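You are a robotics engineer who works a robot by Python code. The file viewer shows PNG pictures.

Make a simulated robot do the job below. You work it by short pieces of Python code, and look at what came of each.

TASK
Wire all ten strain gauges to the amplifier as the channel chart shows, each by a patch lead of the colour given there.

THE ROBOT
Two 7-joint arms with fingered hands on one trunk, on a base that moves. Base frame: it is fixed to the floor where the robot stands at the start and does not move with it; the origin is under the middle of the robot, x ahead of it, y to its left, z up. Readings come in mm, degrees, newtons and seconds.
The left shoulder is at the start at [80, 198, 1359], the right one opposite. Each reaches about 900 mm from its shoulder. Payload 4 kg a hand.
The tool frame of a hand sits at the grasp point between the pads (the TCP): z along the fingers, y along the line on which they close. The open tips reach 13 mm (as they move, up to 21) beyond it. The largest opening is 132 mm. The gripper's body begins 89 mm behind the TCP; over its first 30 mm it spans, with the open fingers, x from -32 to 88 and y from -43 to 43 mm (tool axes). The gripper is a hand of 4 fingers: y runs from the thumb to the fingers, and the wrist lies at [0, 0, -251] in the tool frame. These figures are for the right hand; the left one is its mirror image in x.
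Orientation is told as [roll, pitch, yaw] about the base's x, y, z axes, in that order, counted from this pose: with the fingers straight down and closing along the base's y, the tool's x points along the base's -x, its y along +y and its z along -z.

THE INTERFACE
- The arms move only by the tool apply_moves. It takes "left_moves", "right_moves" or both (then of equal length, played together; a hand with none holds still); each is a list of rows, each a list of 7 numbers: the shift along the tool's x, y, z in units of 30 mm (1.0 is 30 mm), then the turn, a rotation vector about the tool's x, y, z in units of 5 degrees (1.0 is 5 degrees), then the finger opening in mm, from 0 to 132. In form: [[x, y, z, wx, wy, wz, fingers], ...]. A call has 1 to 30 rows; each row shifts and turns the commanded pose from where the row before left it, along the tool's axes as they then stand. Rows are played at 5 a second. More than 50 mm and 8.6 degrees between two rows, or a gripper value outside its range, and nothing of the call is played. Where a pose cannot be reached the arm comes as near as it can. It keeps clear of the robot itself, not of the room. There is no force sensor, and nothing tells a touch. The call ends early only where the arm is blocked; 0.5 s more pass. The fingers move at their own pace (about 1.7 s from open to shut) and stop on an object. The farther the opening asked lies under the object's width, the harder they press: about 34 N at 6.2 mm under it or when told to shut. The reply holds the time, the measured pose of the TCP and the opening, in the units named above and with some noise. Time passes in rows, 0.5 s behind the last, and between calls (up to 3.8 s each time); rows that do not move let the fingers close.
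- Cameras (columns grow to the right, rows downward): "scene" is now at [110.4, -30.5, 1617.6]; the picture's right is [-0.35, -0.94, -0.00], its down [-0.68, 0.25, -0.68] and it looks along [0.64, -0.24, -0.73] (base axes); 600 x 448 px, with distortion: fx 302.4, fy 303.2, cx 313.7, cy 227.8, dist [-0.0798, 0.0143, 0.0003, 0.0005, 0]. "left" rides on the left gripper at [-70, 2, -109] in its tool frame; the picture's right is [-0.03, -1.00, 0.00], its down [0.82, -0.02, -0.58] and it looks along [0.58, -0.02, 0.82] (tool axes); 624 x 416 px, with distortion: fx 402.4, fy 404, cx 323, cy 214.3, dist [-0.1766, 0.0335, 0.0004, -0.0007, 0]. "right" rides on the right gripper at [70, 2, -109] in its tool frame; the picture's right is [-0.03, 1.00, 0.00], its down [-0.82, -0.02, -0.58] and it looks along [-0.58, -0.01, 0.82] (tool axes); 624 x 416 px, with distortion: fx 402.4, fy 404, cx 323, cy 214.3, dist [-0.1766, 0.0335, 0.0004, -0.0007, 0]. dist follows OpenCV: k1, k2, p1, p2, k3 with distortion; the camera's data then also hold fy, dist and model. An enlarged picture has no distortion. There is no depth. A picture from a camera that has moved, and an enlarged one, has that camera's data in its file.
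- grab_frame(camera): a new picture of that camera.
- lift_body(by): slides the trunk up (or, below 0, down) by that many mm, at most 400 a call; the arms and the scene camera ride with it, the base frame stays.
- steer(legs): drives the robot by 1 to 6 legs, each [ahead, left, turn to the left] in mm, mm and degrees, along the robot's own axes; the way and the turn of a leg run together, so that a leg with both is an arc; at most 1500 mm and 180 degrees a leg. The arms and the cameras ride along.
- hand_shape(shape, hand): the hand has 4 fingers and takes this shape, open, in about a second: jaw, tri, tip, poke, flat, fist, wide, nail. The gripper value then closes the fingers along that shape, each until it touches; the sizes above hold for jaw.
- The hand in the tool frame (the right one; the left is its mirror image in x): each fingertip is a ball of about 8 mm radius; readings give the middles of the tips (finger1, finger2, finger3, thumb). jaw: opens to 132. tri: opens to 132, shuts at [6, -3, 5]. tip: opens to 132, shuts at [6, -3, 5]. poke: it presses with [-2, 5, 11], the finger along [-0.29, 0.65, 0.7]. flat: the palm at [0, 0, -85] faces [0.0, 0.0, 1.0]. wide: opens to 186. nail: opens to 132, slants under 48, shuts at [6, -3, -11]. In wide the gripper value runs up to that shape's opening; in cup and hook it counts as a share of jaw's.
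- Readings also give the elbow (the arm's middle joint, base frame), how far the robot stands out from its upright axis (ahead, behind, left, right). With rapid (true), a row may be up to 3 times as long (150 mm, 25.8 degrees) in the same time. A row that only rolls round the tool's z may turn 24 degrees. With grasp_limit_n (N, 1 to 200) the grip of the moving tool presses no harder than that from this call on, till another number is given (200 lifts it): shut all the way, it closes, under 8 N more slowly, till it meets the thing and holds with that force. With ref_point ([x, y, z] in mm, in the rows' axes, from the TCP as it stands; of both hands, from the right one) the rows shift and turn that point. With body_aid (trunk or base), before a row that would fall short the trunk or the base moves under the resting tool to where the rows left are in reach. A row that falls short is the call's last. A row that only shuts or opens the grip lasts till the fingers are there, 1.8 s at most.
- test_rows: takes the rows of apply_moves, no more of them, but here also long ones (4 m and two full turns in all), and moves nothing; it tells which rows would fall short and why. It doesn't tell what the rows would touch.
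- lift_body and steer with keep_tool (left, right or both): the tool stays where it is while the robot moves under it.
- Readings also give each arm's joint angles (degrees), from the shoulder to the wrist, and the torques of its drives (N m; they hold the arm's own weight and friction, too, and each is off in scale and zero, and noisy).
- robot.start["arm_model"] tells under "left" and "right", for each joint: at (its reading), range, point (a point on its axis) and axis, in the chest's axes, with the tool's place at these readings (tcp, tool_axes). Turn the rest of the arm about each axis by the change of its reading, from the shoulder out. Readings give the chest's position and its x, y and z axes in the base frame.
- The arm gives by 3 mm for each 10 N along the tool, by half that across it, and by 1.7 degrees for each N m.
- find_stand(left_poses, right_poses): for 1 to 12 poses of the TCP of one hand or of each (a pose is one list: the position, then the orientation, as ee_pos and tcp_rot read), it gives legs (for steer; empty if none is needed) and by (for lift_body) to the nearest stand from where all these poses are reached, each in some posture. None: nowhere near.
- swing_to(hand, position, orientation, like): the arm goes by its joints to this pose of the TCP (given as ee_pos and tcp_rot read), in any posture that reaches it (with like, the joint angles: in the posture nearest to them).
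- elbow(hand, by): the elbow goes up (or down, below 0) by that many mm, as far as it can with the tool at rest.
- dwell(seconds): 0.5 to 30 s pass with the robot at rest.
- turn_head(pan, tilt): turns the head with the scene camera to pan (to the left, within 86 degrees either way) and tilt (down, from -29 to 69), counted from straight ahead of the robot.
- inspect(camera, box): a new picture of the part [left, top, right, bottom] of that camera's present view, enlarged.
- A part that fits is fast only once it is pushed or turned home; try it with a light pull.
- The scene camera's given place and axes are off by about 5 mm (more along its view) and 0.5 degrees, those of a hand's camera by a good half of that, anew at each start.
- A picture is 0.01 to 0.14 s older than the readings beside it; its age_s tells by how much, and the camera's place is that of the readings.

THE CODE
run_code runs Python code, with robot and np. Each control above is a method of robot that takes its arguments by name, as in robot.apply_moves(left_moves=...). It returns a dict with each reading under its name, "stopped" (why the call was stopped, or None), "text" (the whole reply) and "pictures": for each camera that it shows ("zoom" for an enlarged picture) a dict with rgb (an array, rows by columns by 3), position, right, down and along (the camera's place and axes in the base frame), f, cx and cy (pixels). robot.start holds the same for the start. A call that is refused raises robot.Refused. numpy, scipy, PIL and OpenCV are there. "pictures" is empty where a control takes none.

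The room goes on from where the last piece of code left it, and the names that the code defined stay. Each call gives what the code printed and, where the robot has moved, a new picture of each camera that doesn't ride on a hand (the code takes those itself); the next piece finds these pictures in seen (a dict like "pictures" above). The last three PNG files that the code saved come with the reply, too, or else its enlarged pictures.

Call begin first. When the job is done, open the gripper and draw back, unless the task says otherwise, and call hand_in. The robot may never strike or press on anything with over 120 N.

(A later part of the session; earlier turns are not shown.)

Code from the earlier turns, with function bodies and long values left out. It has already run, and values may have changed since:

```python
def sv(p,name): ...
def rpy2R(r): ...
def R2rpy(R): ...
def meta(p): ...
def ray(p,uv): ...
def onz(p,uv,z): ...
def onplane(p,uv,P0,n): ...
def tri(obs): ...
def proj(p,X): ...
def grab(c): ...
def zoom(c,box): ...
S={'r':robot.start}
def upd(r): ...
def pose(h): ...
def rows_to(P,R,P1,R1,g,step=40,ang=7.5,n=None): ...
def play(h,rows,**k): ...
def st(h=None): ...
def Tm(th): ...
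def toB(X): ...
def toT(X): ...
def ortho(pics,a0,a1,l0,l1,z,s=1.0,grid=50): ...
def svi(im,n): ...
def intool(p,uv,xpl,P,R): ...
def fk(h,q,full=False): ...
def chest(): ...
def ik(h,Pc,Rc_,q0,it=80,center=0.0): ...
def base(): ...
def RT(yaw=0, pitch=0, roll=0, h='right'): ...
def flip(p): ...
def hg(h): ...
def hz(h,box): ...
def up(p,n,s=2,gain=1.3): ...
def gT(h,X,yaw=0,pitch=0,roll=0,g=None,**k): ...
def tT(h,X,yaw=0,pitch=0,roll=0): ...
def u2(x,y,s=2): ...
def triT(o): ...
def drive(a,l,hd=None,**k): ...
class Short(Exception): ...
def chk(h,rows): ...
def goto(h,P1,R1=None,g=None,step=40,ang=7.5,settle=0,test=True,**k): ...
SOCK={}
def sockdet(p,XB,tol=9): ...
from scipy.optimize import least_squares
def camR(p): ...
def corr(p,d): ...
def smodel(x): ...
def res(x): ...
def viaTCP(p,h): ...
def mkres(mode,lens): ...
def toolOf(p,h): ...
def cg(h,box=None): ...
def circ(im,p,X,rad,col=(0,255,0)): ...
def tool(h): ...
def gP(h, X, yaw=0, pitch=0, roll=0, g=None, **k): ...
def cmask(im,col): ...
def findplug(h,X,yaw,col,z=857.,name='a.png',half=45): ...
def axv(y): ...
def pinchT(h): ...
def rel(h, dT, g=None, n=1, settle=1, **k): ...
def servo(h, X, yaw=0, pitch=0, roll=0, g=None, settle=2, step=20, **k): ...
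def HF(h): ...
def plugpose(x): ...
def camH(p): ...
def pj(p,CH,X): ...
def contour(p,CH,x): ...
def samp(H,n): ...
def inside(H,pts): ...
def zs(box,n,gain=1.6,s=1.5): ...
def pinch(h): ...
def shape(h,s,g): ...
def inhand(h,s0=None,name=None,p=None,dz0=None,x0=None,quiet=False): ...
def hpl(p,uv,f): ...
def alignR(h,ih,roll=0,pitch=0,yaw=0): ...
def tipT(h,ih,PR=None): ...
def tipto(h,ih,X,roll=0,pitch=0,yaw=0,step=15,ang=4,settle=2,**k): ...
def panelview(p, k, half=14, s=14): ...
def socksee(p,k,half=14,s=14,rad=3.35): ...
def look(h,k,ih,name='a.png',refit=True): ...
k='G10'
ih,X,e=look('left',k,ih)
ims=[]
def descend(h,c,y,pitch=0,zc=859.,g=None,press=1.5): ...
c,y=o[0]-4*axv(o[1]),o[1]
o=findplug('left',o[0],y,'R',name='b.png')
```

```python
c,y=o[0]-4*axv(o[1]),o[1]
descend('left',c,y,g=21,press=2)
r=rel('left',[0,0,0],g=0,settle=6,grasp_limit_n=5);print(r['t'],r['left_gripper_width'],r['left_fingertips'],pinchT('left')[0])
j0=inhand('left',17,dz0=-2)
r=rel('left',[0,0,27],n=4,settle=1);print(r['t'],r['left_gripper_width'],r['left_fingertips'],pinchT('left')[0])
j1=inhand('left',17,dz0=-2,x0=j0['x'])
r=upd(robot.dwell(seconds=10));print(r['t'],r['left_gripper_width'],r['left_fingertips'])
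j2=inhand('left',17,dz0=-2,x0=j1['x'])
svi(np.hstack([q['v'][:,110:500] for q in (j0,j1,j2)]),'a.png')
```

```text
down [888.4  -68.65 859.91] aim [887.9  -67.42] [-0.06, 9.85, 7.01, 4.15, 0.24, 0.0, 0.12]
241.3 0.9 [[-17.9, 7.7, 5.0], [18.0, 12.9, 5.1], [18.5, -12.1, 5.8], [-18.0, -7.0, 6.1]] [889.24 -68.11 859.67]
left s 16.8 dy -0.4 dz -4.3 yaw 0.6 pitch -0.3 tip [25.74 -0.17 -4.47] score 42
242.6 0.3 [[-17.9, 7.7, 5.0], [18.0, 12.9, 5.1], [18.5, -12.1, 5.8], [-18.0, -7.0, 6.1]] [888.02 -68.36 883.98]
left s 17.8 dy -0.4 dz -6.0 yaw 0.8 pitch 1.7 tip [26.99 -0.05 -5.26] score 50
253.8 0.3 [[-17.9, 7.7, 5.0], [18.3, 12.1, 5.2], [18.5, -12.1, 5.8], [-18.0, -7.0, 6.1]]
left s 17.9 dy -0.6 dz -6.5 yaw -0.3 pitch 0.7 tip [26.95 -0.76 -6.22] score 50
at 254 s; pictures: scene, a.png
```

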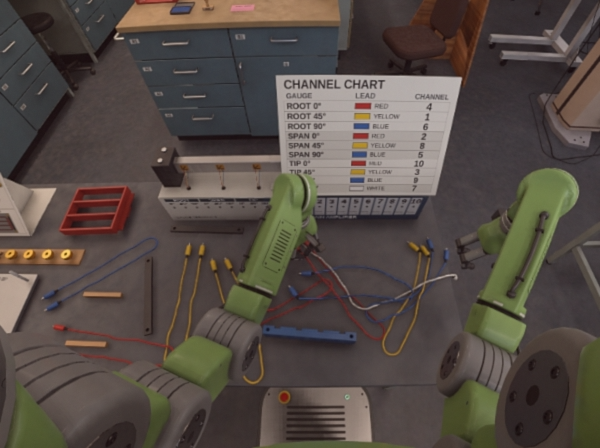

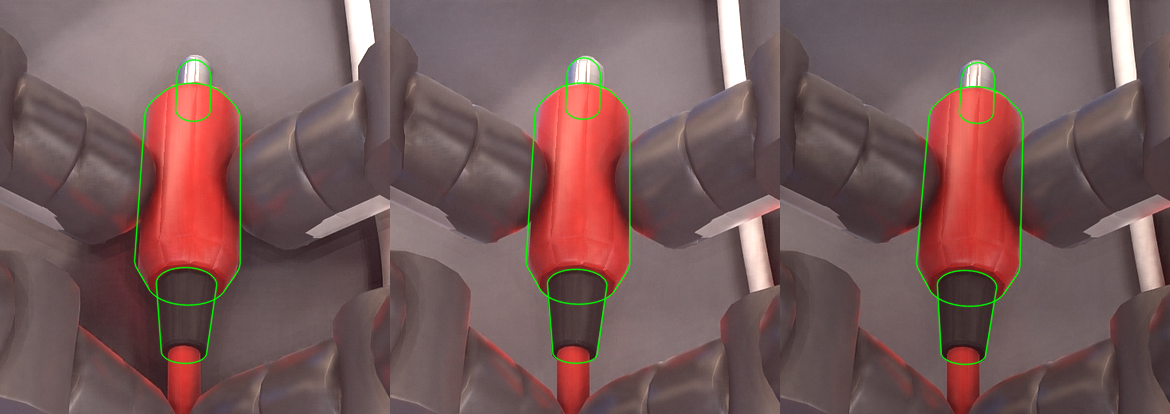

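```python
gP('left',[895,-120,895],25,step=20)
gP('left',[905,-195,885],0,step=20)
servo('left',[905,-195,862.5],0,step=10,settle=1)
rel('left',[0,0,0],g=24,settle=3)
rel('left',[0,0,50],n=3)
up(cg('left'),'a.png')
shape('left','nail',40)
gP('left',[900,-60,930],20,0,settle=2)
up(cg('left'),'b.png')
```

```text
at 266 s; pictures: scene, a.png, b.png
```

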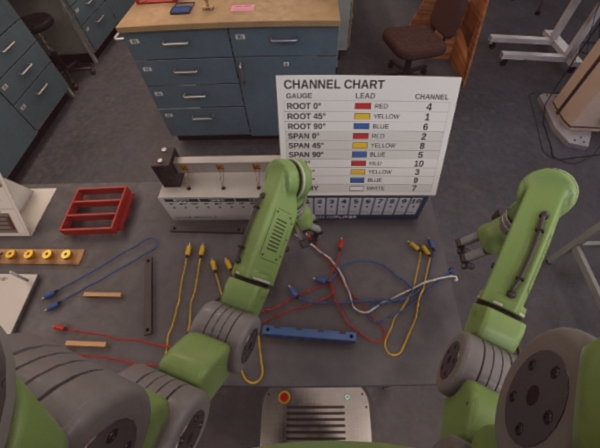

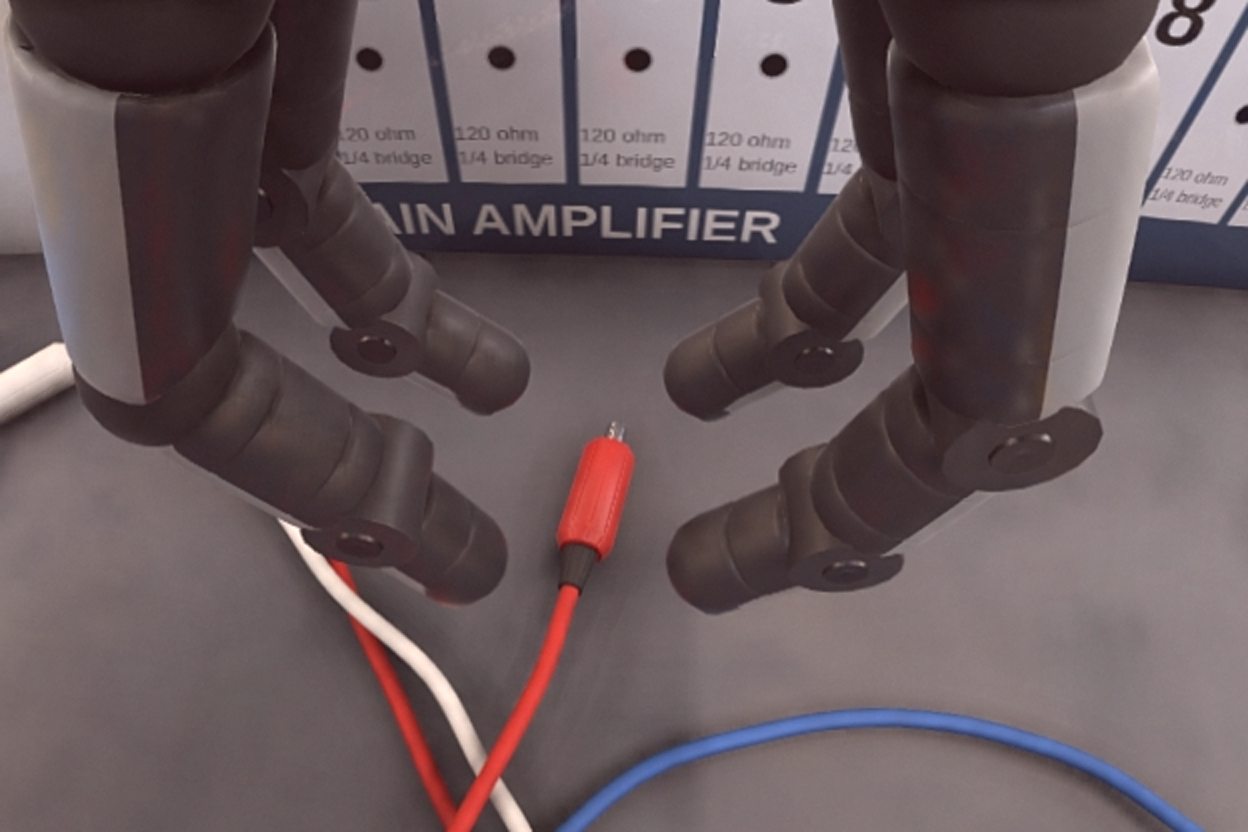

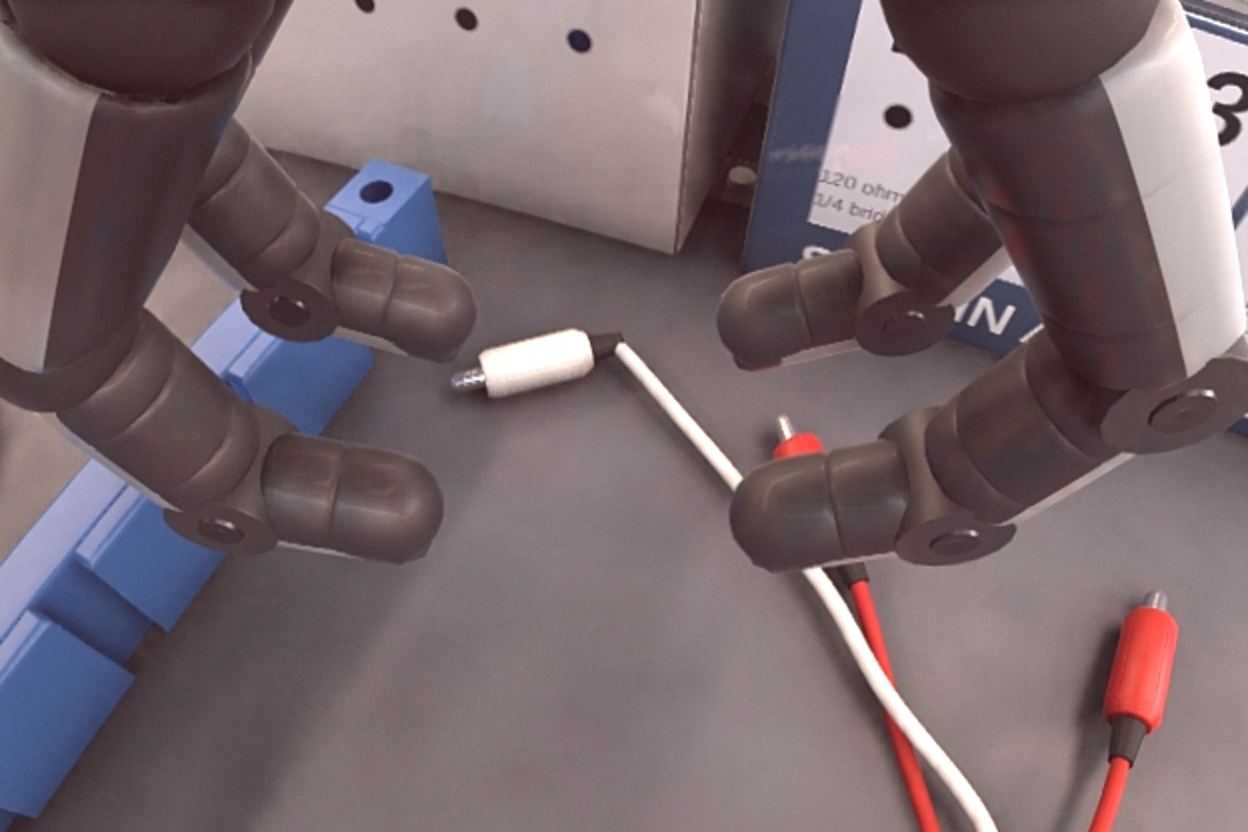

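```python
PIN=9.8
IH={}
def hover(h,X,yaw,col,z=920,g=40,name='a.png'):
    gP(h,[X[0],X[1],z],yaw,0,g=g,settle=2,step=30)
    return findplug(h,X,yaw,col,name=name)
def pick(h,o,col,back=4.,pitch=0,g=24,lift=25,name='b.png',force=5,re=True):
    c,y=o[0]-back*axv(o[1]),o[1]
    servo(h,[*c,884],y,pitch,g=g)
    if re:
        o2=findplug(h,o[0],y,col,name=None)
        if o2 is not None and abs(o2[2]-32.4)<1.5 and np.linalg.norm(o2[0]-o[0])<4:o=o2
    c,y=o[0]-back*axv(o[1]),o[1]
    descend(h,c,y,pitch,zc=863,press=2.5)
    r=rel(h,[0,0,0],g=0,settle=5,grasp_limit_n=force)
    j0=inhand(h,16.5+back,dz0=-7)
    r=rel(h,[0,0,lift],n=max(1,int(lift/8)),settle=1)
    j1=inhand(h,j0['x'][0],dz0=j0['x'][2],x0=j0['x']);print(r['t'],np.array(r[h+'_fingertips'])[:,1:].ravel())
    IH[h]=j1|{'s0':j1['x'][0],'dz0':j1['x'][2]}
    if name:svi(np.hstack([j0['v'],j1['v']]),name)
    return IH[h]
o=hover('left',[908,-200],-12,'R')
ih=pick('left',o,'R')
r=rel('left',[0,0,0],settle=3,grasp_limit_n=20);print(r['t'],r['left_fingertips'])
j2=inhand('left',ih['s0'],x0=ih['x'],dz0=ih['dz0'])
r=upd(robot.dwell(seconds=3));print(r['t'],r['left_fingertips'])
j3=inhand('left',ih['s0'],x0=ih['x'],dz0=ih['dz0'])
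r=rel('left',[0,0,0],settle=1,grasp_limit_n=5)
svi(np.hstack([j2['v'],j3['v']]),'c.png')
```

```text
plug [ 910.3  -196.36] yaw -11.9 L 30.7 W 13.7
plug [ 910.92 -196.35] yaw -12.1 L 31.0 W 13.6
down [ 909.34 -197.13  859.33] aim [ 907.01 -195.51] [-0.2, 14.92, 11.14, 6.58, 0.3, 0.23, 0.09]
left s 19.4 dy -0.0 dz -8.6 yaw -0.6 pitch -1.7 tip [28.92 -0.33 -9.51] score 39
left s 16.4 dy 0.1 dz -6.4 yaw -1.6 pitch -0.9 tip [26.11 -0.64 -6.79] score 56
274.7 [  6.4 -10.5  11.6 -12.  -12.8 -10.9  -9.1 -10.2]
275.5 [[-18.1, 4.0, -11.8], [18.3, 11.6, -12.0], [18.0, -11.2, -11.8], [-19.3, -6.5, -12.5]]
left s 16.6 dy -0.0 dz -5.8 yaw -0.8 pitch -2.0 tip [26.17 -0.39 -6.71] score 57
278.8 [[-18.1, 4.0, -11.8], [18.3, 11.6, -12.0], [18.0, -11.2, -11.8], [-19.0, -5.7, -11.9]]
left s 16.1 dy -0.1 dz -5.1 yaw -0.6 pitch -2.5 tip [25.62 -0.33 -6.26] score 56
at 280 s; pictures: scene, a.png, b.png, c.png
```

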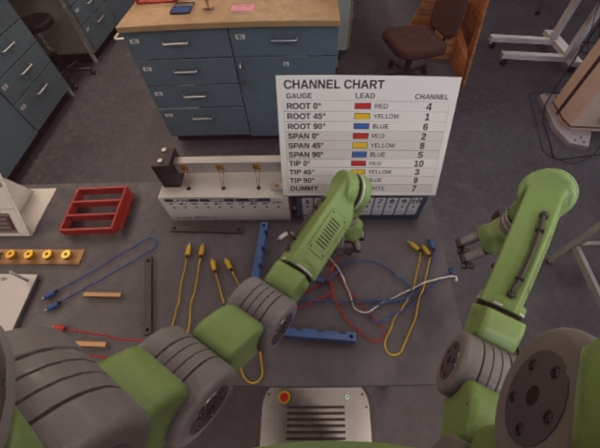

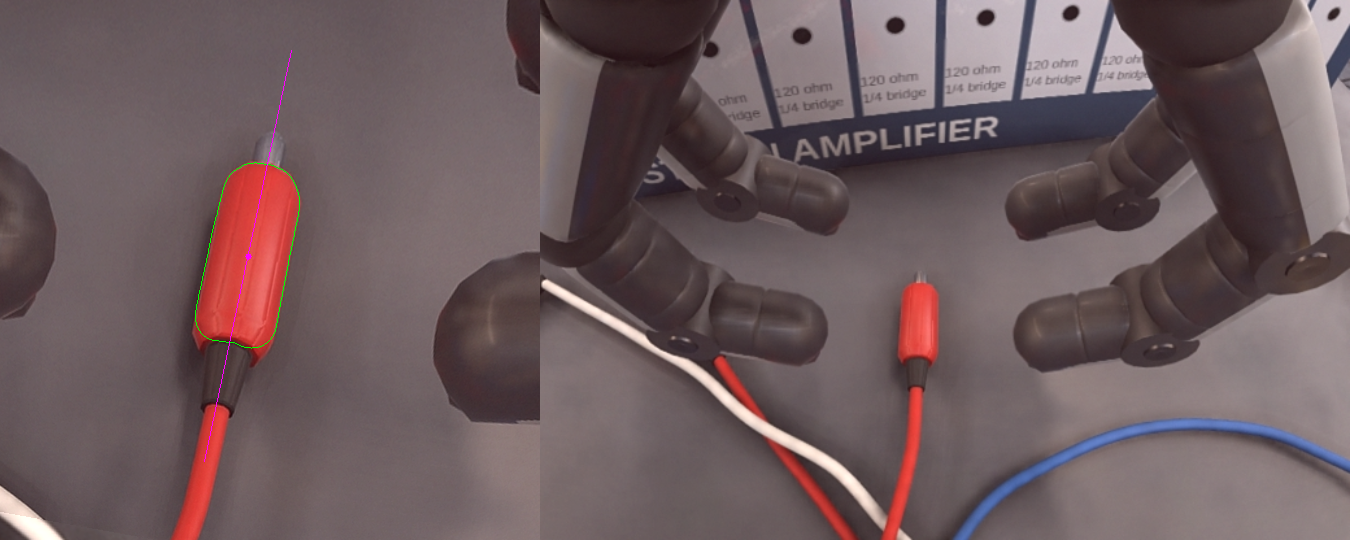

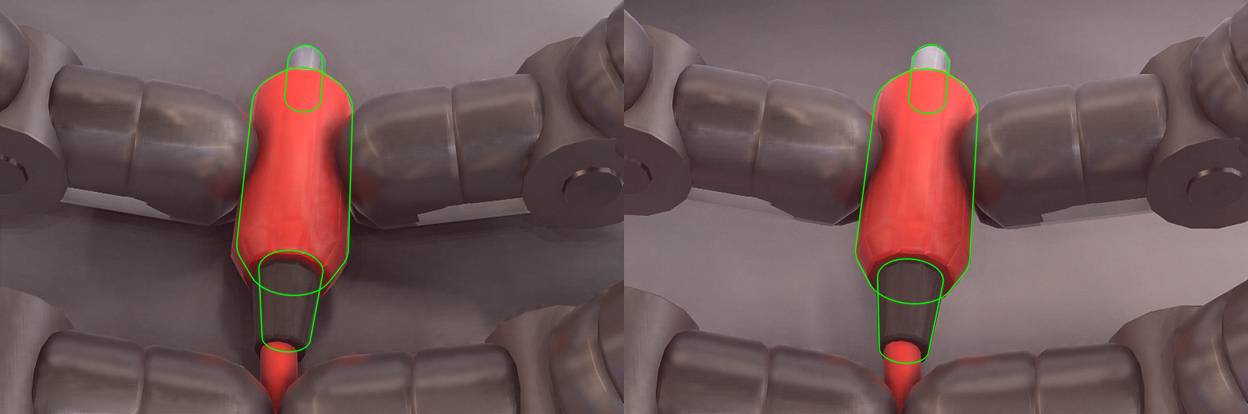

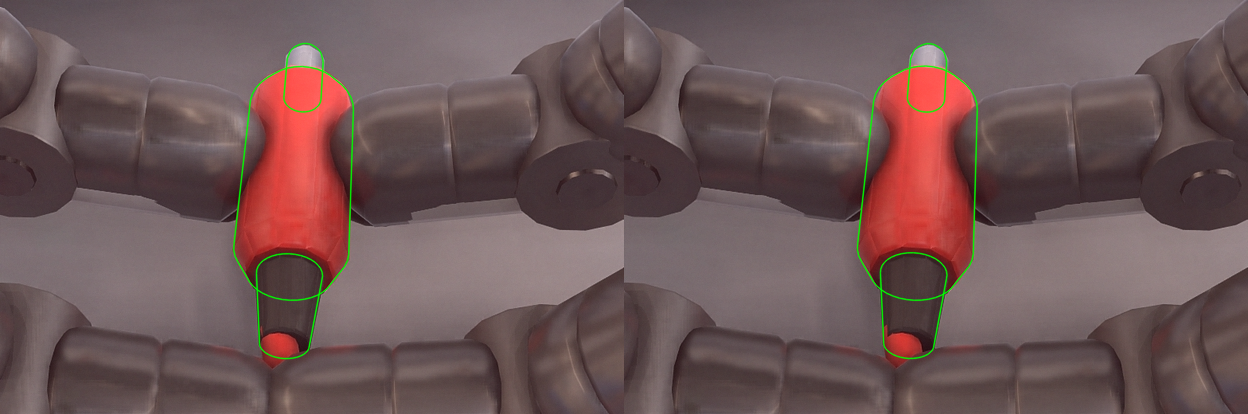

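```python
ih=j3|{'s0':15.8,'dz0':-5.3};k='A2';h='left'
gP(h,[920,-150,925],0,0,step=15)
tipto(h,ih,SOCK[k]+[-12,0,0])
ih,X,e=look(h,k,ih,name=None)
rel(h,[e[0]-4,e[1],e[2]],n=2,settle=2)
ih,X,e=look(h,k,ih)
if max(abs(e[1:]))>.4: rel(h,[0,e[1],e[2]],n=1,settle=1)
ims=[]
def strip(q): return np.clip(q['p']['rgb'][:,190:420]*1.5,0,255).astype(np.uint8)
q=ih
for i in range(5):
    r=rel(h,[2.5,0,0],settle=1,grasp_limit_n=25)
    q=inhand(h,None,x0=q['x'],dz0=-5.3);print(tipT(h,q,q['p']['tool'])-SOCK[k],tipT(h,ih,q['p']['tool'])-SOCK[k],r[h+'_joint torques'])
    ims.append(strip(q))
    if ih['x'][0]-q['x'][0]>2.5:break
svi(np.hstack(ims),'b.png')
```

```text
left s 15.0 dy -0.2 dz -5.8 yaw -0.8 pitch -5.5 tip [24.14 -0.55 -8.15] score 56
A2 seen-nom [-0.28 -1.71] q 1.00 r 3.34 socket-tip [12.55 -0.52  1.66] axis yaw/pitch [-0.07 -3.17]
left s 15.2 dy -0.2 dz -6.0 yaw -0.7 pitch -5.2 tip [24.37 -0.49 -8.27] score 53
A2 seen-nom [ 0.83 -1.55] q 1.00 r 3.33 socket-tip [ 3.85  0.63 -0.07] axis yaw/pitch [-0.07 -2.88]
left s 15.2 dy 0.1 dz -5.2 yaw -0.1 pitch -3.2 tip [24.66  0.07 -6.59] score 55
[-1.74  1.22  1.63] [-1.95  0.66 -0.06] [-0.28, 16.04, 12.04, 6.65, 0.22, 0.17, 0.15]
left s 15.1 dy 0.0 dz -5.2 yaw -0.1 pitch -3.3 tip [24.61 -0.05 -6.6 ] score 55
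[0.34 0.94 0.97] [ 0.17  0.49 -0.71] [0.07, 16.32, 11.66, 6.84, 0.05, 0.14, 0.1]
left s 15.0 dy -0.0 dz -5.0 yaw -0.1 pitch -3.6 tip [24.43 -0.06 -6.53] score 55
[ 2.65 -0.75  0.64] [ 2.66 -1.18 -1.1 ] [0.52, 17.18, 12.7, 7.28, -0.09, -0.21, 0.12]
left s 14.9 dy -0.1 dz -5.2 yaw -0.7 pitch -6.2 tip [23.98 -0.39 -7.81] score 54
[ 3.79 -0.05 -0.62] [ 4.19 -0.15 -1.07] [0.92, 19.63, 14.05, 8.28, -0.18, -0.64, 0.05]
left s 14.6 dy -0.1 dz -4.9 yaw -1.2 pitch -6.7 tip [23.66 -0.57 -7.67] score 54
[ 4.23 -0.67 -0.78] [ 4.95 -0.58 -1.36] [1.45, 21.07, 15.17, 8.71, -0.37, -1.35, 0.1]
at 288 s; pictures: scene, a.png, b.png
```

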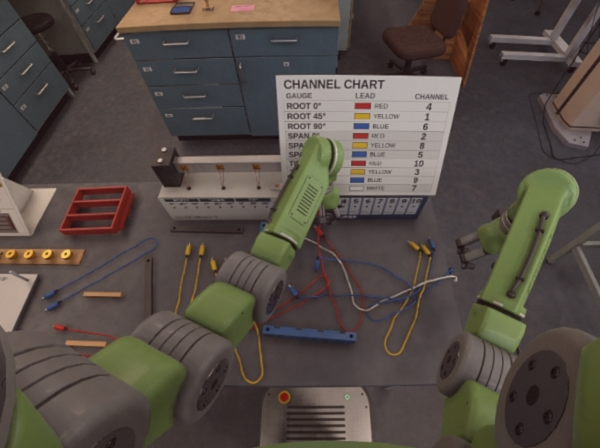

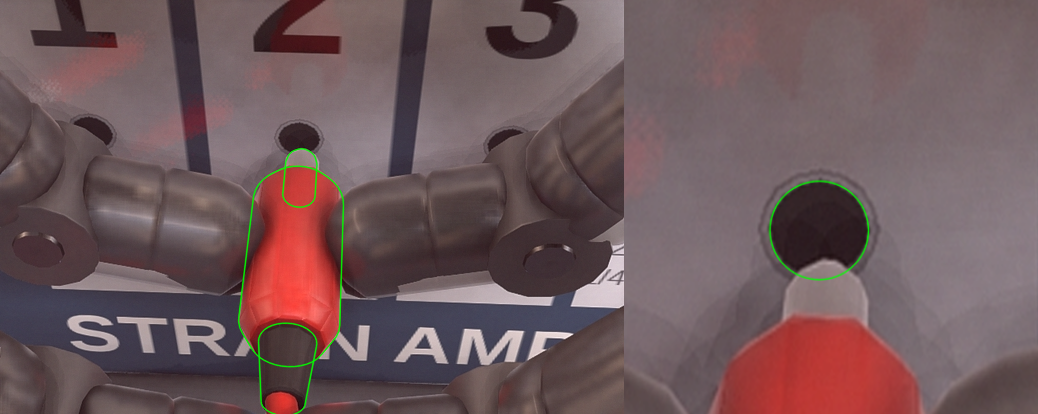

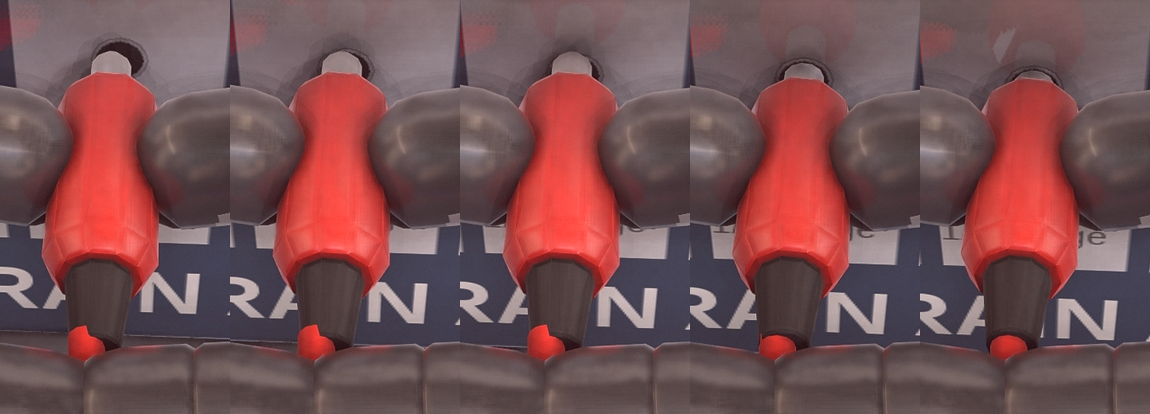

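```python
ims=[]
for i in range(5):
    r=rel(h,[2.5,0,0],settle=1)
    q=inhand(h,None,x0=q['x'],dz0=-5.3);d=tipT(h,q,q['p']['tool'])-SOCK[k];print(d,r[h+'_joint torques'],r[h+'_tcp_rot'])
    ims.append(strip(q))
    if ih['x'][0]-q['x'][0]>3.5 or d[0]>10:break
svi(np.hstack(ims),'b.png')
```

```text
left s 15.0 dy -0.1 dz -4.9 yaw -1.3 pitch -7.0 tip [23.98 -0.65 -7.91] score 50
[ 8.37 -0.7  -2.44] [2.2, 22.06, 15.27, 8.98, -0.58, -1.87, 0.13] [-0.2, 2.1, 159.5]
left s 14.7 dy -0.0 dz -5.2 yaw -1.0 pitch -7.5 tip [23.61 -0.44 -8.37] score 47
[ 9.48  0.49 -1.72] [2.03, 21.89, 16.43, 9.84, -0.89, -2.19, 0.12] [-0.2, 2.1, 159.5]
left s 14.4 dy -0.0 dz -5.4 yaw -1.2 pitch -6.1 tip [23.51 -0.54 -7.92] score 45
[10.72 -1.58 -2.15] [2.29, 21.47, 15.61, 9.17, -0.81, -2.21, 0.12] [-0.1, 2.1, 159.6]
at 290 s; pictures: scene, b.png
```

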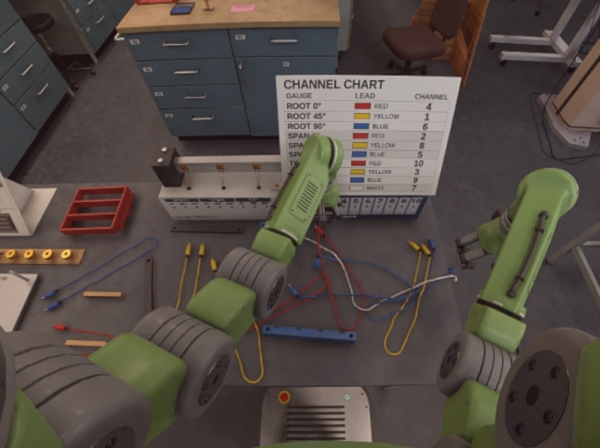

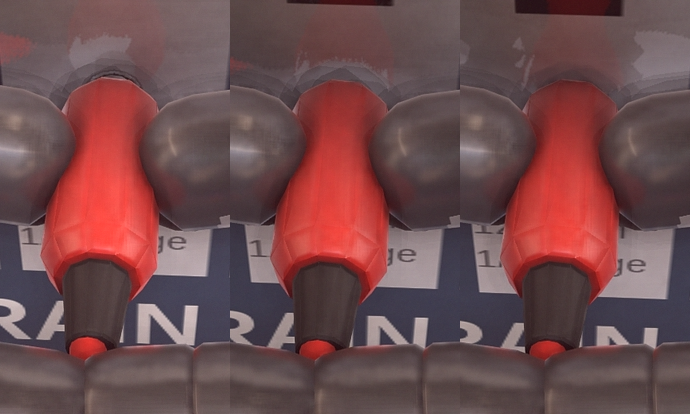

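```python
ims=[]
for i in range(3):
    r=rel(h,[2,0,0],settle=1)
    q=inhand(h,None,x0=q['x'],dz0=-5.3);d=tipT(h,q,q['p']['tool'])-SOCK[k];print(d,r[h+'_joint torques'],r[h+'_tcp_rot'])
    ims.append(strip(q))
    if ih['x'][0]-q['x'][0]>3:break
svi(np.hstack(ims),'b.png')
```

```text
left s 14.6 dy 0.0 dz -5.3 yaw -0.9 pitch -7.1 tip [23.57 -0.35 -8.24] score 45
[10.97 -1.45 -2.56] [2.96, 24.37, 17.27, 9.88, -1.01, -2.97, 0.09] [-0.1, 2.1, 159.6]
left s 14.3 dy -0.1 dz -5.2 yaw -1.1 pitch -6.7 tip [23.31 -0.48 -7.98] score 44
[10.92 -1.49 -2.44] [4.13, 25.86, 18.01, 10.66, -1.54, -3.86, 0.11] [-0.1, 2.1, 159.6]
left s 14.1 dy -0.1 dz -5.1 yaw -1.1 pitch -6.6 tip [23.12 -0.54 -7.82] score 43
[10.94 -0.63 -4.04] [4.75, 26.43, 18.48, 11.37, -1.89, -4.38, 0.14] [-0.1, 2.1, 159.6]
at 292 s; pictures: scene, b.png
```

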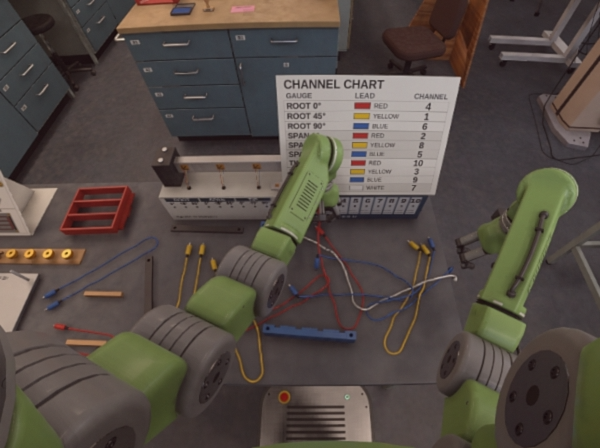

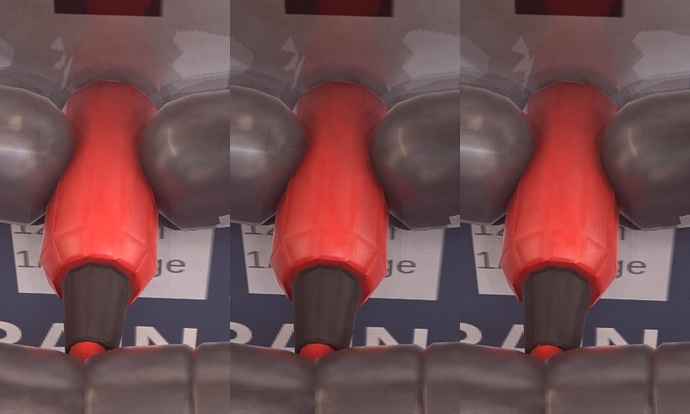

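```python
def force(h,tau0):
    r=S['r'];Pt,Rt,pts,axs=fk(h,r[h+'_joint angles'],True);Pp=Pt+Rt@pinch(h)
    J=np.cross(axs,(Pp-pts)/1000);w=1/np.array([.5,1,.7,.5,.15,.15,.1])
    F=np.linalg.lstsq(J*w[:,None],(np.array(r[h+'_joint torques'])-tau0)*w,rcond=None)[0]
    return toT(chest()[1]@F)
tau0=np.array([-0.1,16.2,11.8,6.7,0.12,0.15,0.12])
print(force(h,tau0))
for d in (-6,-5,-2,-2):
    rel(h,[d,0,0],settle=1);P,R=tool(h);print(d,force(h,tau0),tipT(h,q,(P,R))-SOCK[k])
rel(h,[2.5,0,0],settle=1);print(force(h,tau0))
rel(h,[0,0,0],g=20,settle=3)
pa=cg(h,[215,62,395,232])
rel(h,[-5,0,30],n=3,settle=1)
pb=cg(h,[215,62,395,332])
svi(np.clip(np.hstack([pa['rgb'],pb['rgb']])*1.5,0,255).astype(np.uint8),'a.png')
gP(h,[900,-60,950],60,25,g=47,settle=2);up(cg(h),'b.png')
```

```text
[22.92 -0.38 -0.4 ]
-6 [11.02  1.55  1.46] [10.66 -0.28 -2.82]
-5 [1.27 1.52 4.45] [10.32 -0.12 -2.46]
-2 [-7.21  1.17  5.22] [11.35 -0.38 -1.47]
-2 [-10.     1.74   7.08] [10.98 -0.28 -1.1 ]
[-2.37  0.12  3.24]
at 299 s; pictures: scene, a.png, b.png
```

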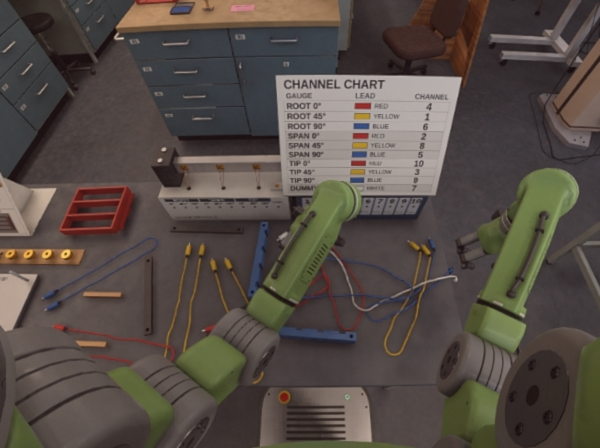

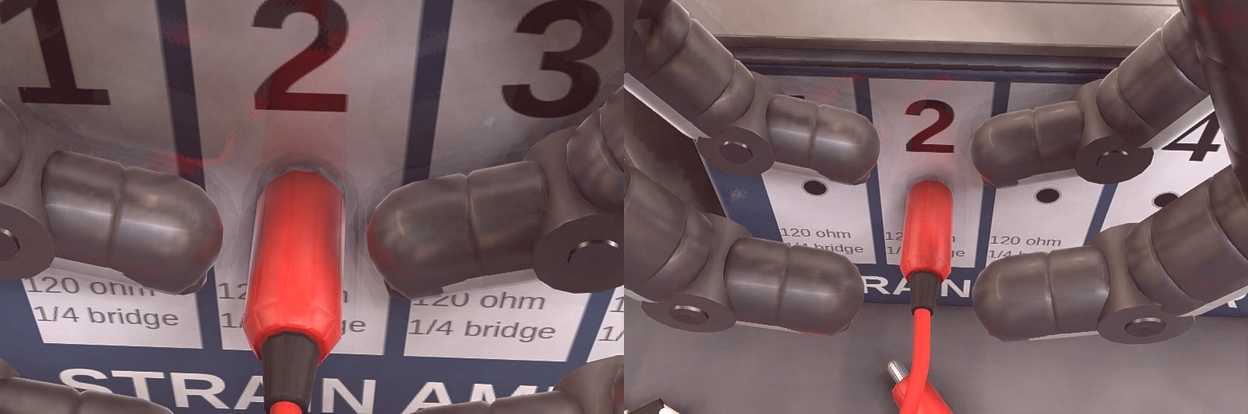

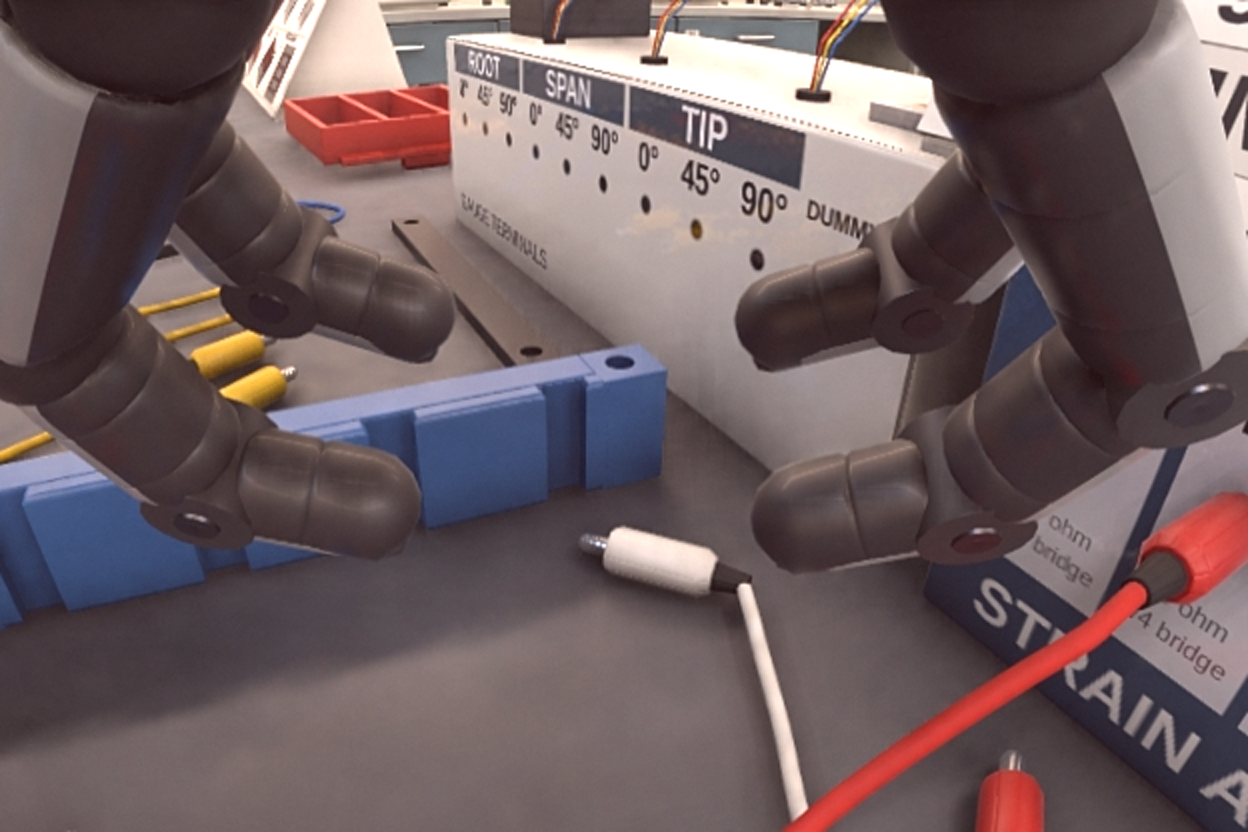

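```python
gP(h,[900,-160,965],0,0,g=8)
S3=SOCK['A3']
servo(h,[S3[0]-21,S3[1],945],0,0,settle=4);print(S['r'][h+'_fingertips'])
servo(h,[S3[0]-21,S3[1],936],0,0,settle=2)
tau0=np.array(S['r'][h+'_joint torques']);ims=[]
for i in range(9):
    rel(h,[0,0,-1.5],settle=1);F=force(h,tau0);print(pinchT(h)[0]-S3,F,np.array(S['r'][h+'_fingertips'])[1:3].ravel(),S['r'][h+'_joint torques'][4:])
    if F[2]<-5:break
up(cg(h),'a.png')
rel(h,[0,0,25],n=2)
```

```text
[[-17.4, 11.0, -10.8], [18.2, 12.1, -11.1], [18.5, -12.0, -10.6], [-17.2, -12.0, -9.8]]
[-22.18   0.47  13.65] [ 0.73 -0.16 -0.81] [ 18.2  12.1 -11.1  18.5 -12.  -10.6] [0.24, 0.19, 0.11]
[-21.86   1.7   13.1 ] [ 1.09 -0.82 -1.05] [ 18.2  12.1 -11.1  18.5 -12.  -10.6] [0.32, 0.14, 0.17]
[-21.26   1.86  11.73] [ 0.65 -0.62 -1.01] [ 18.2  12.1 -11.1  18.5 -12.  -10.6] [0.31, 0.23, 0.11]
[-22.47   0.12  11.36] [ 1.16 -0.5  -1.1 ] [ 18.2  12.1 -11.1  18.5 -12.  -10.6] [0.28, 0.12, 0.15]
[-22.69  -0.12   9.78] [ 0.12 -0.01 -0.19] [ 18.2  12.1 -11.1  18.5 -12.  -10.6] [0.14, 0.29, 0.08]
[-21.8    0.26   7.57] [ 1.12 -0.82 -3.42] [ 18.2  12.1 -11.1  18.5 -12.  -10.6] [0.34, 0.18, 0.14]
[-22.02   0.77   6.81] [ 1.24 -0.3  -4.01] [ 18.2  12.1 -11.1  17.8 -11.3 -10.4] [0.2, 0.15, 0.06]
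[-23.49   1.9    6.52] [ 2.47 -1.14 -6.57] [ 18.2  12.1 -11.1  18.2 -12.1 -11.2] [0.33, -0.02, 0.14]
at 310 s; pictures: scene, a.png
```

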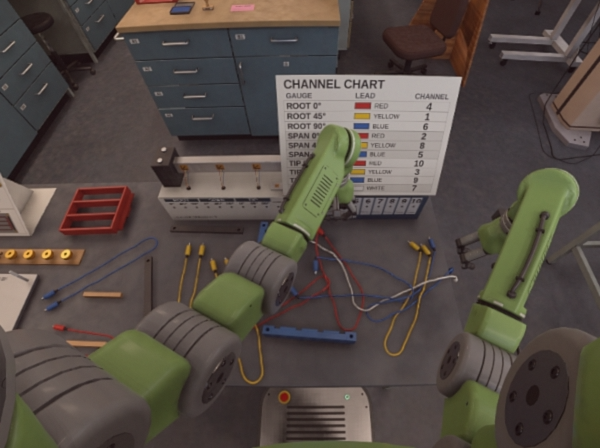

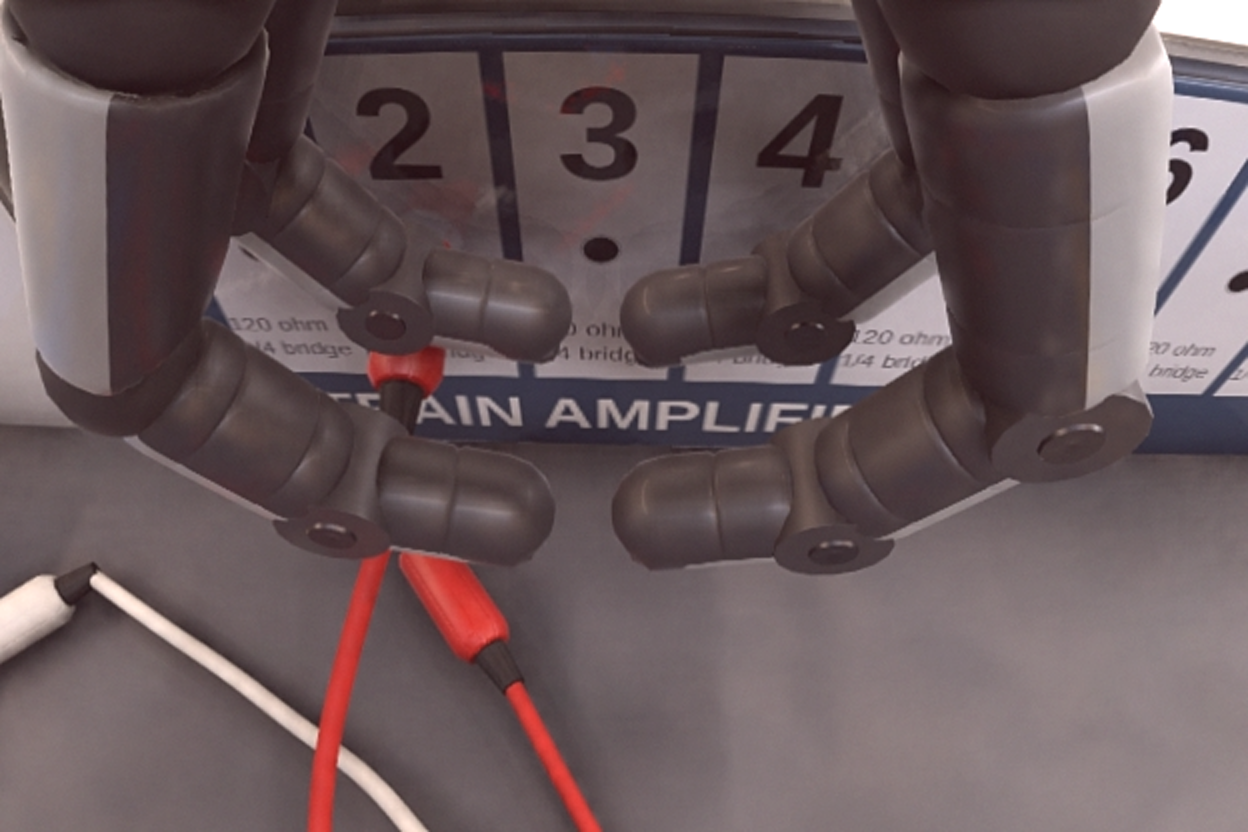

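```python
def park():
    p,hd=base();b=toT(p)
    for h,sg in (('left',1),('right',-1)):
        X=pinchT(h)[0]
        if X[2]<985:rel(h,[-20 if X[0]>940 else 0,0,1000-X[2]],n=3,settle=0)
        gP(h,[b[0]+430,b[1]+sg*500,1010],0,0)
park()
up_=[]
obs=[]
for box in ([160,185,300,225],[290,185,430,225]):
    p=zoom('scene',box);up_.append(p)
    for k,X in SOCK.items():
        uv=sockdet(p,toB(X),tol=28)
        if uv is not None:obs.append((p,k,uv,uv-proj(p,toB(X))[0]))
print([(o[1],o[3]) for o in obs])
def rs(d):return np.concatenate([proj(corr(p,d),toB(SOCK[k]))[0]-uv for p,k,uv,_ in obs]+[d*[.2,.2,.1,2,2,2]])
s_=least_squares(rs,np.zeros(6),loss='soft_l1');DS=s_.x;print(DS,np.abs(s_.fun).max())
def tmap(a0=540,a1=1010,l0=-540,l1=330,s=1.6,z=853,name='a.png',tile=200):
    pics=[corr(grab('scene'),DS)];p0=pics[0]
    na=int(np.ceil((a1-a0)/(tile*1.2)));nl=int(np.ceil((l1-l0)/(tile*1.4)))
    A=np.linspace(a0,a1,na+1);L=np.linspace(l0,l1,nl+1)
    for i in range(na):
        for j in range(nl):
            uv=proj(p0,toB([[A[i+u],L[j+v],z] for u in(0,1) for v in(0,1)]))
            lo=np.clip(uv.min(0)-2,0,[590,438]);hi=np.clip(uv.max(0)+2,10,[600,448])
            if (hi-lo).min()>12:pics.append(corr(zoom('scene',[*lo,*hi]),DS))
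    im=ortho(pics,a0,a1,l0,l1,z,s,50);svi(im,name);return pics
M=tmap()
```

```text
[('G1', array([ -1.82, -14.13])), ('G2', array([ -1.23, -14.13])), ('G3', array([ -0.65, -14.14])), ('G4', array([ -0.01, -14.29])), ('G5', array([  0.62, -14.31])), ('G6', array([  1.22, -14.31])), ('G7', array([  1.82, -14.35])), ('G8', array([  2.4 , -14.35])), ('G9', array([  3.06, -14.32])), ('G10', array([  3.7 , -14.34])), ('A1', array([  6.06, -15.06])), ('A3', array([  7.3, -15.2])), ('A4', array([  7.98, -15.14])), ('A5', array([  8.63, -15.26])), ('A6', array([  9.31, -15.19])), ('A7', array([  9.96, -15.23])), ('A8', array([ 10.63, -15.33])), ('A9', array([ 11.31, -15.29])), ('A10', array([ 12.  , -15.37]))]
[-2.59  2.38 12.11 -0.47 -0.11  0.06] 1.2107241113106628
at 317 s; pictures: scene, a.png
```

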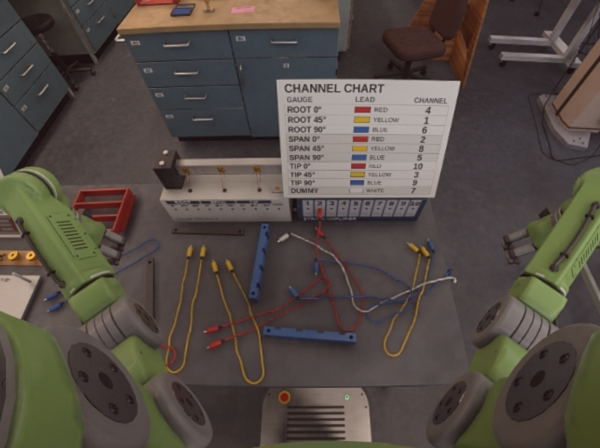

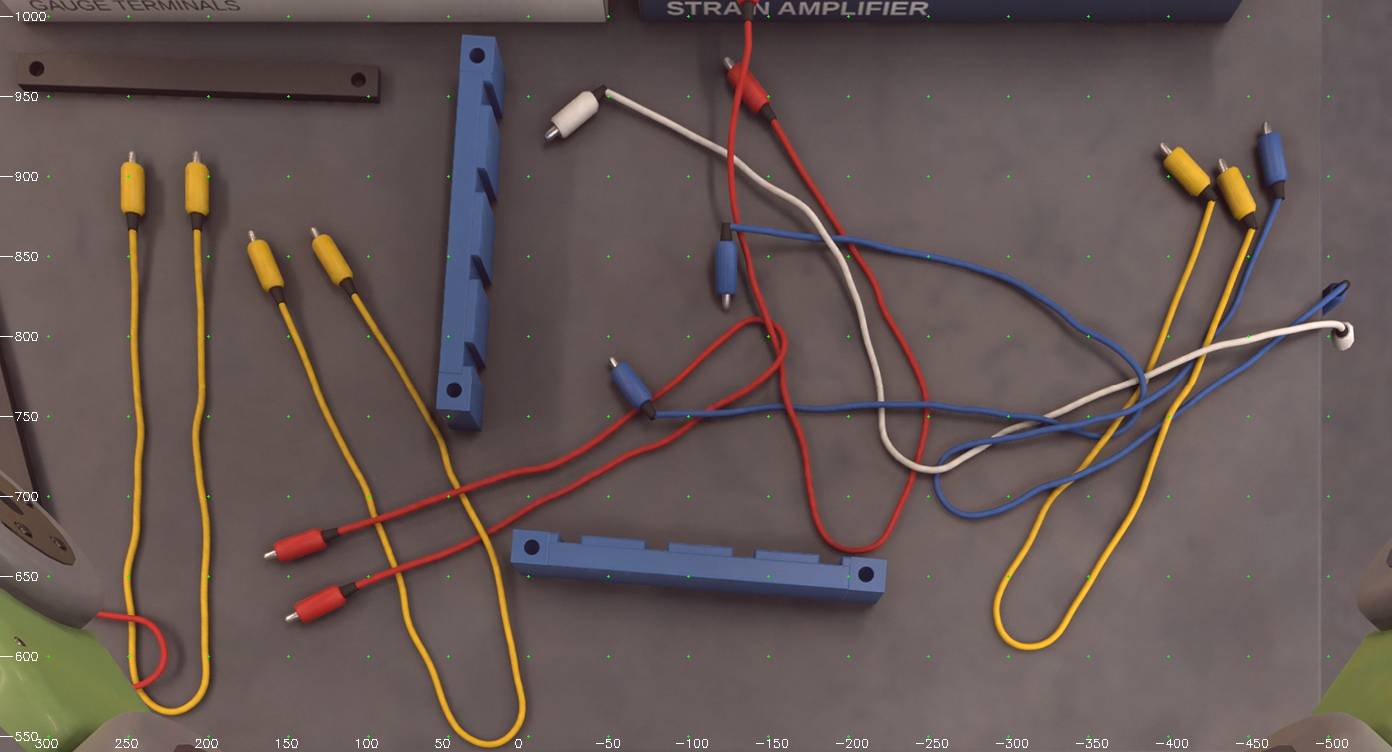

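```python
h='left'
gP(h,[880,100,1000],0,0)
gP(h,[900,-58,980],0,0)
shape(h,'jaw',3)
gP(h,[960,-58,935],0,0,settle=3)
servo(h,[967,-58,880],0,0,step=15)
up(cg(h),'a.png');print(pinchT(h)[0])
```

```text
[967.59 -58.37 879.58]
at 330 s; pictures: scene, a.png
```

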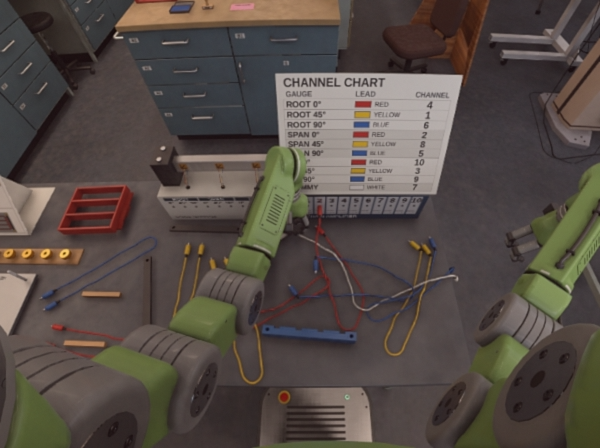

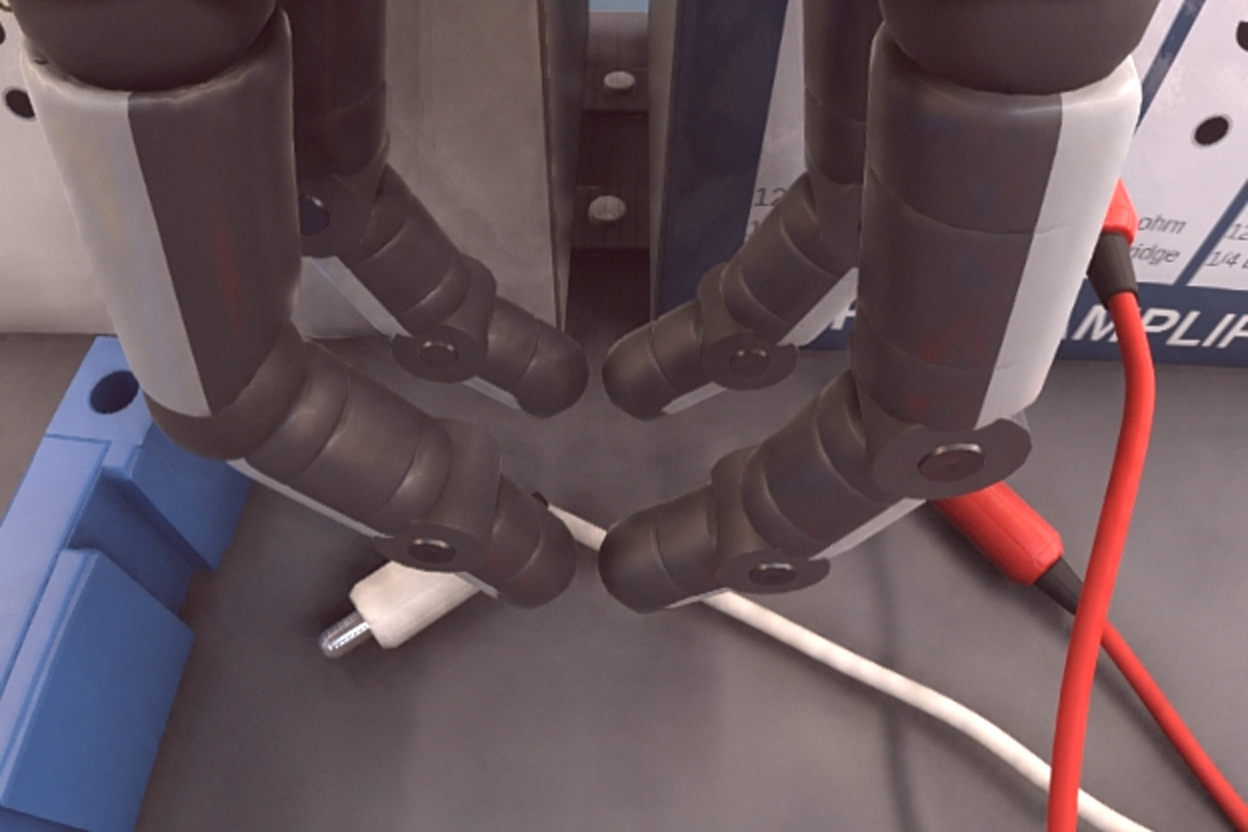

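```python
servo(h,[967,-58,859.5],0,0,step=10);print(pinchT(h)[0])
ims=[]
for i in range(3):
    rel(h,[-28,0,0],n=3,settle=0);p=cg(h);ims.append(np.clip(p['rgb']*1.4,0,255).astype(np.uint8));print(pinchT(h)[0])
rel(h,[5,0,50],n=3);ims.append(np.clip(cg(h)['rgb']*1.4,0,255).astype(np.uint8))
svi(np.vstack([np.hstack(ims[:2]),np.hstack(ims[2:])]),'a.png')
```

```text
[966.57 -57.79 859.03]
[938.94 -56.98 859.68]
[912.54 -57.07 861.47]
[884.56 -56.54 860.  ]
at 335 s; pictures: scene, a.png
```

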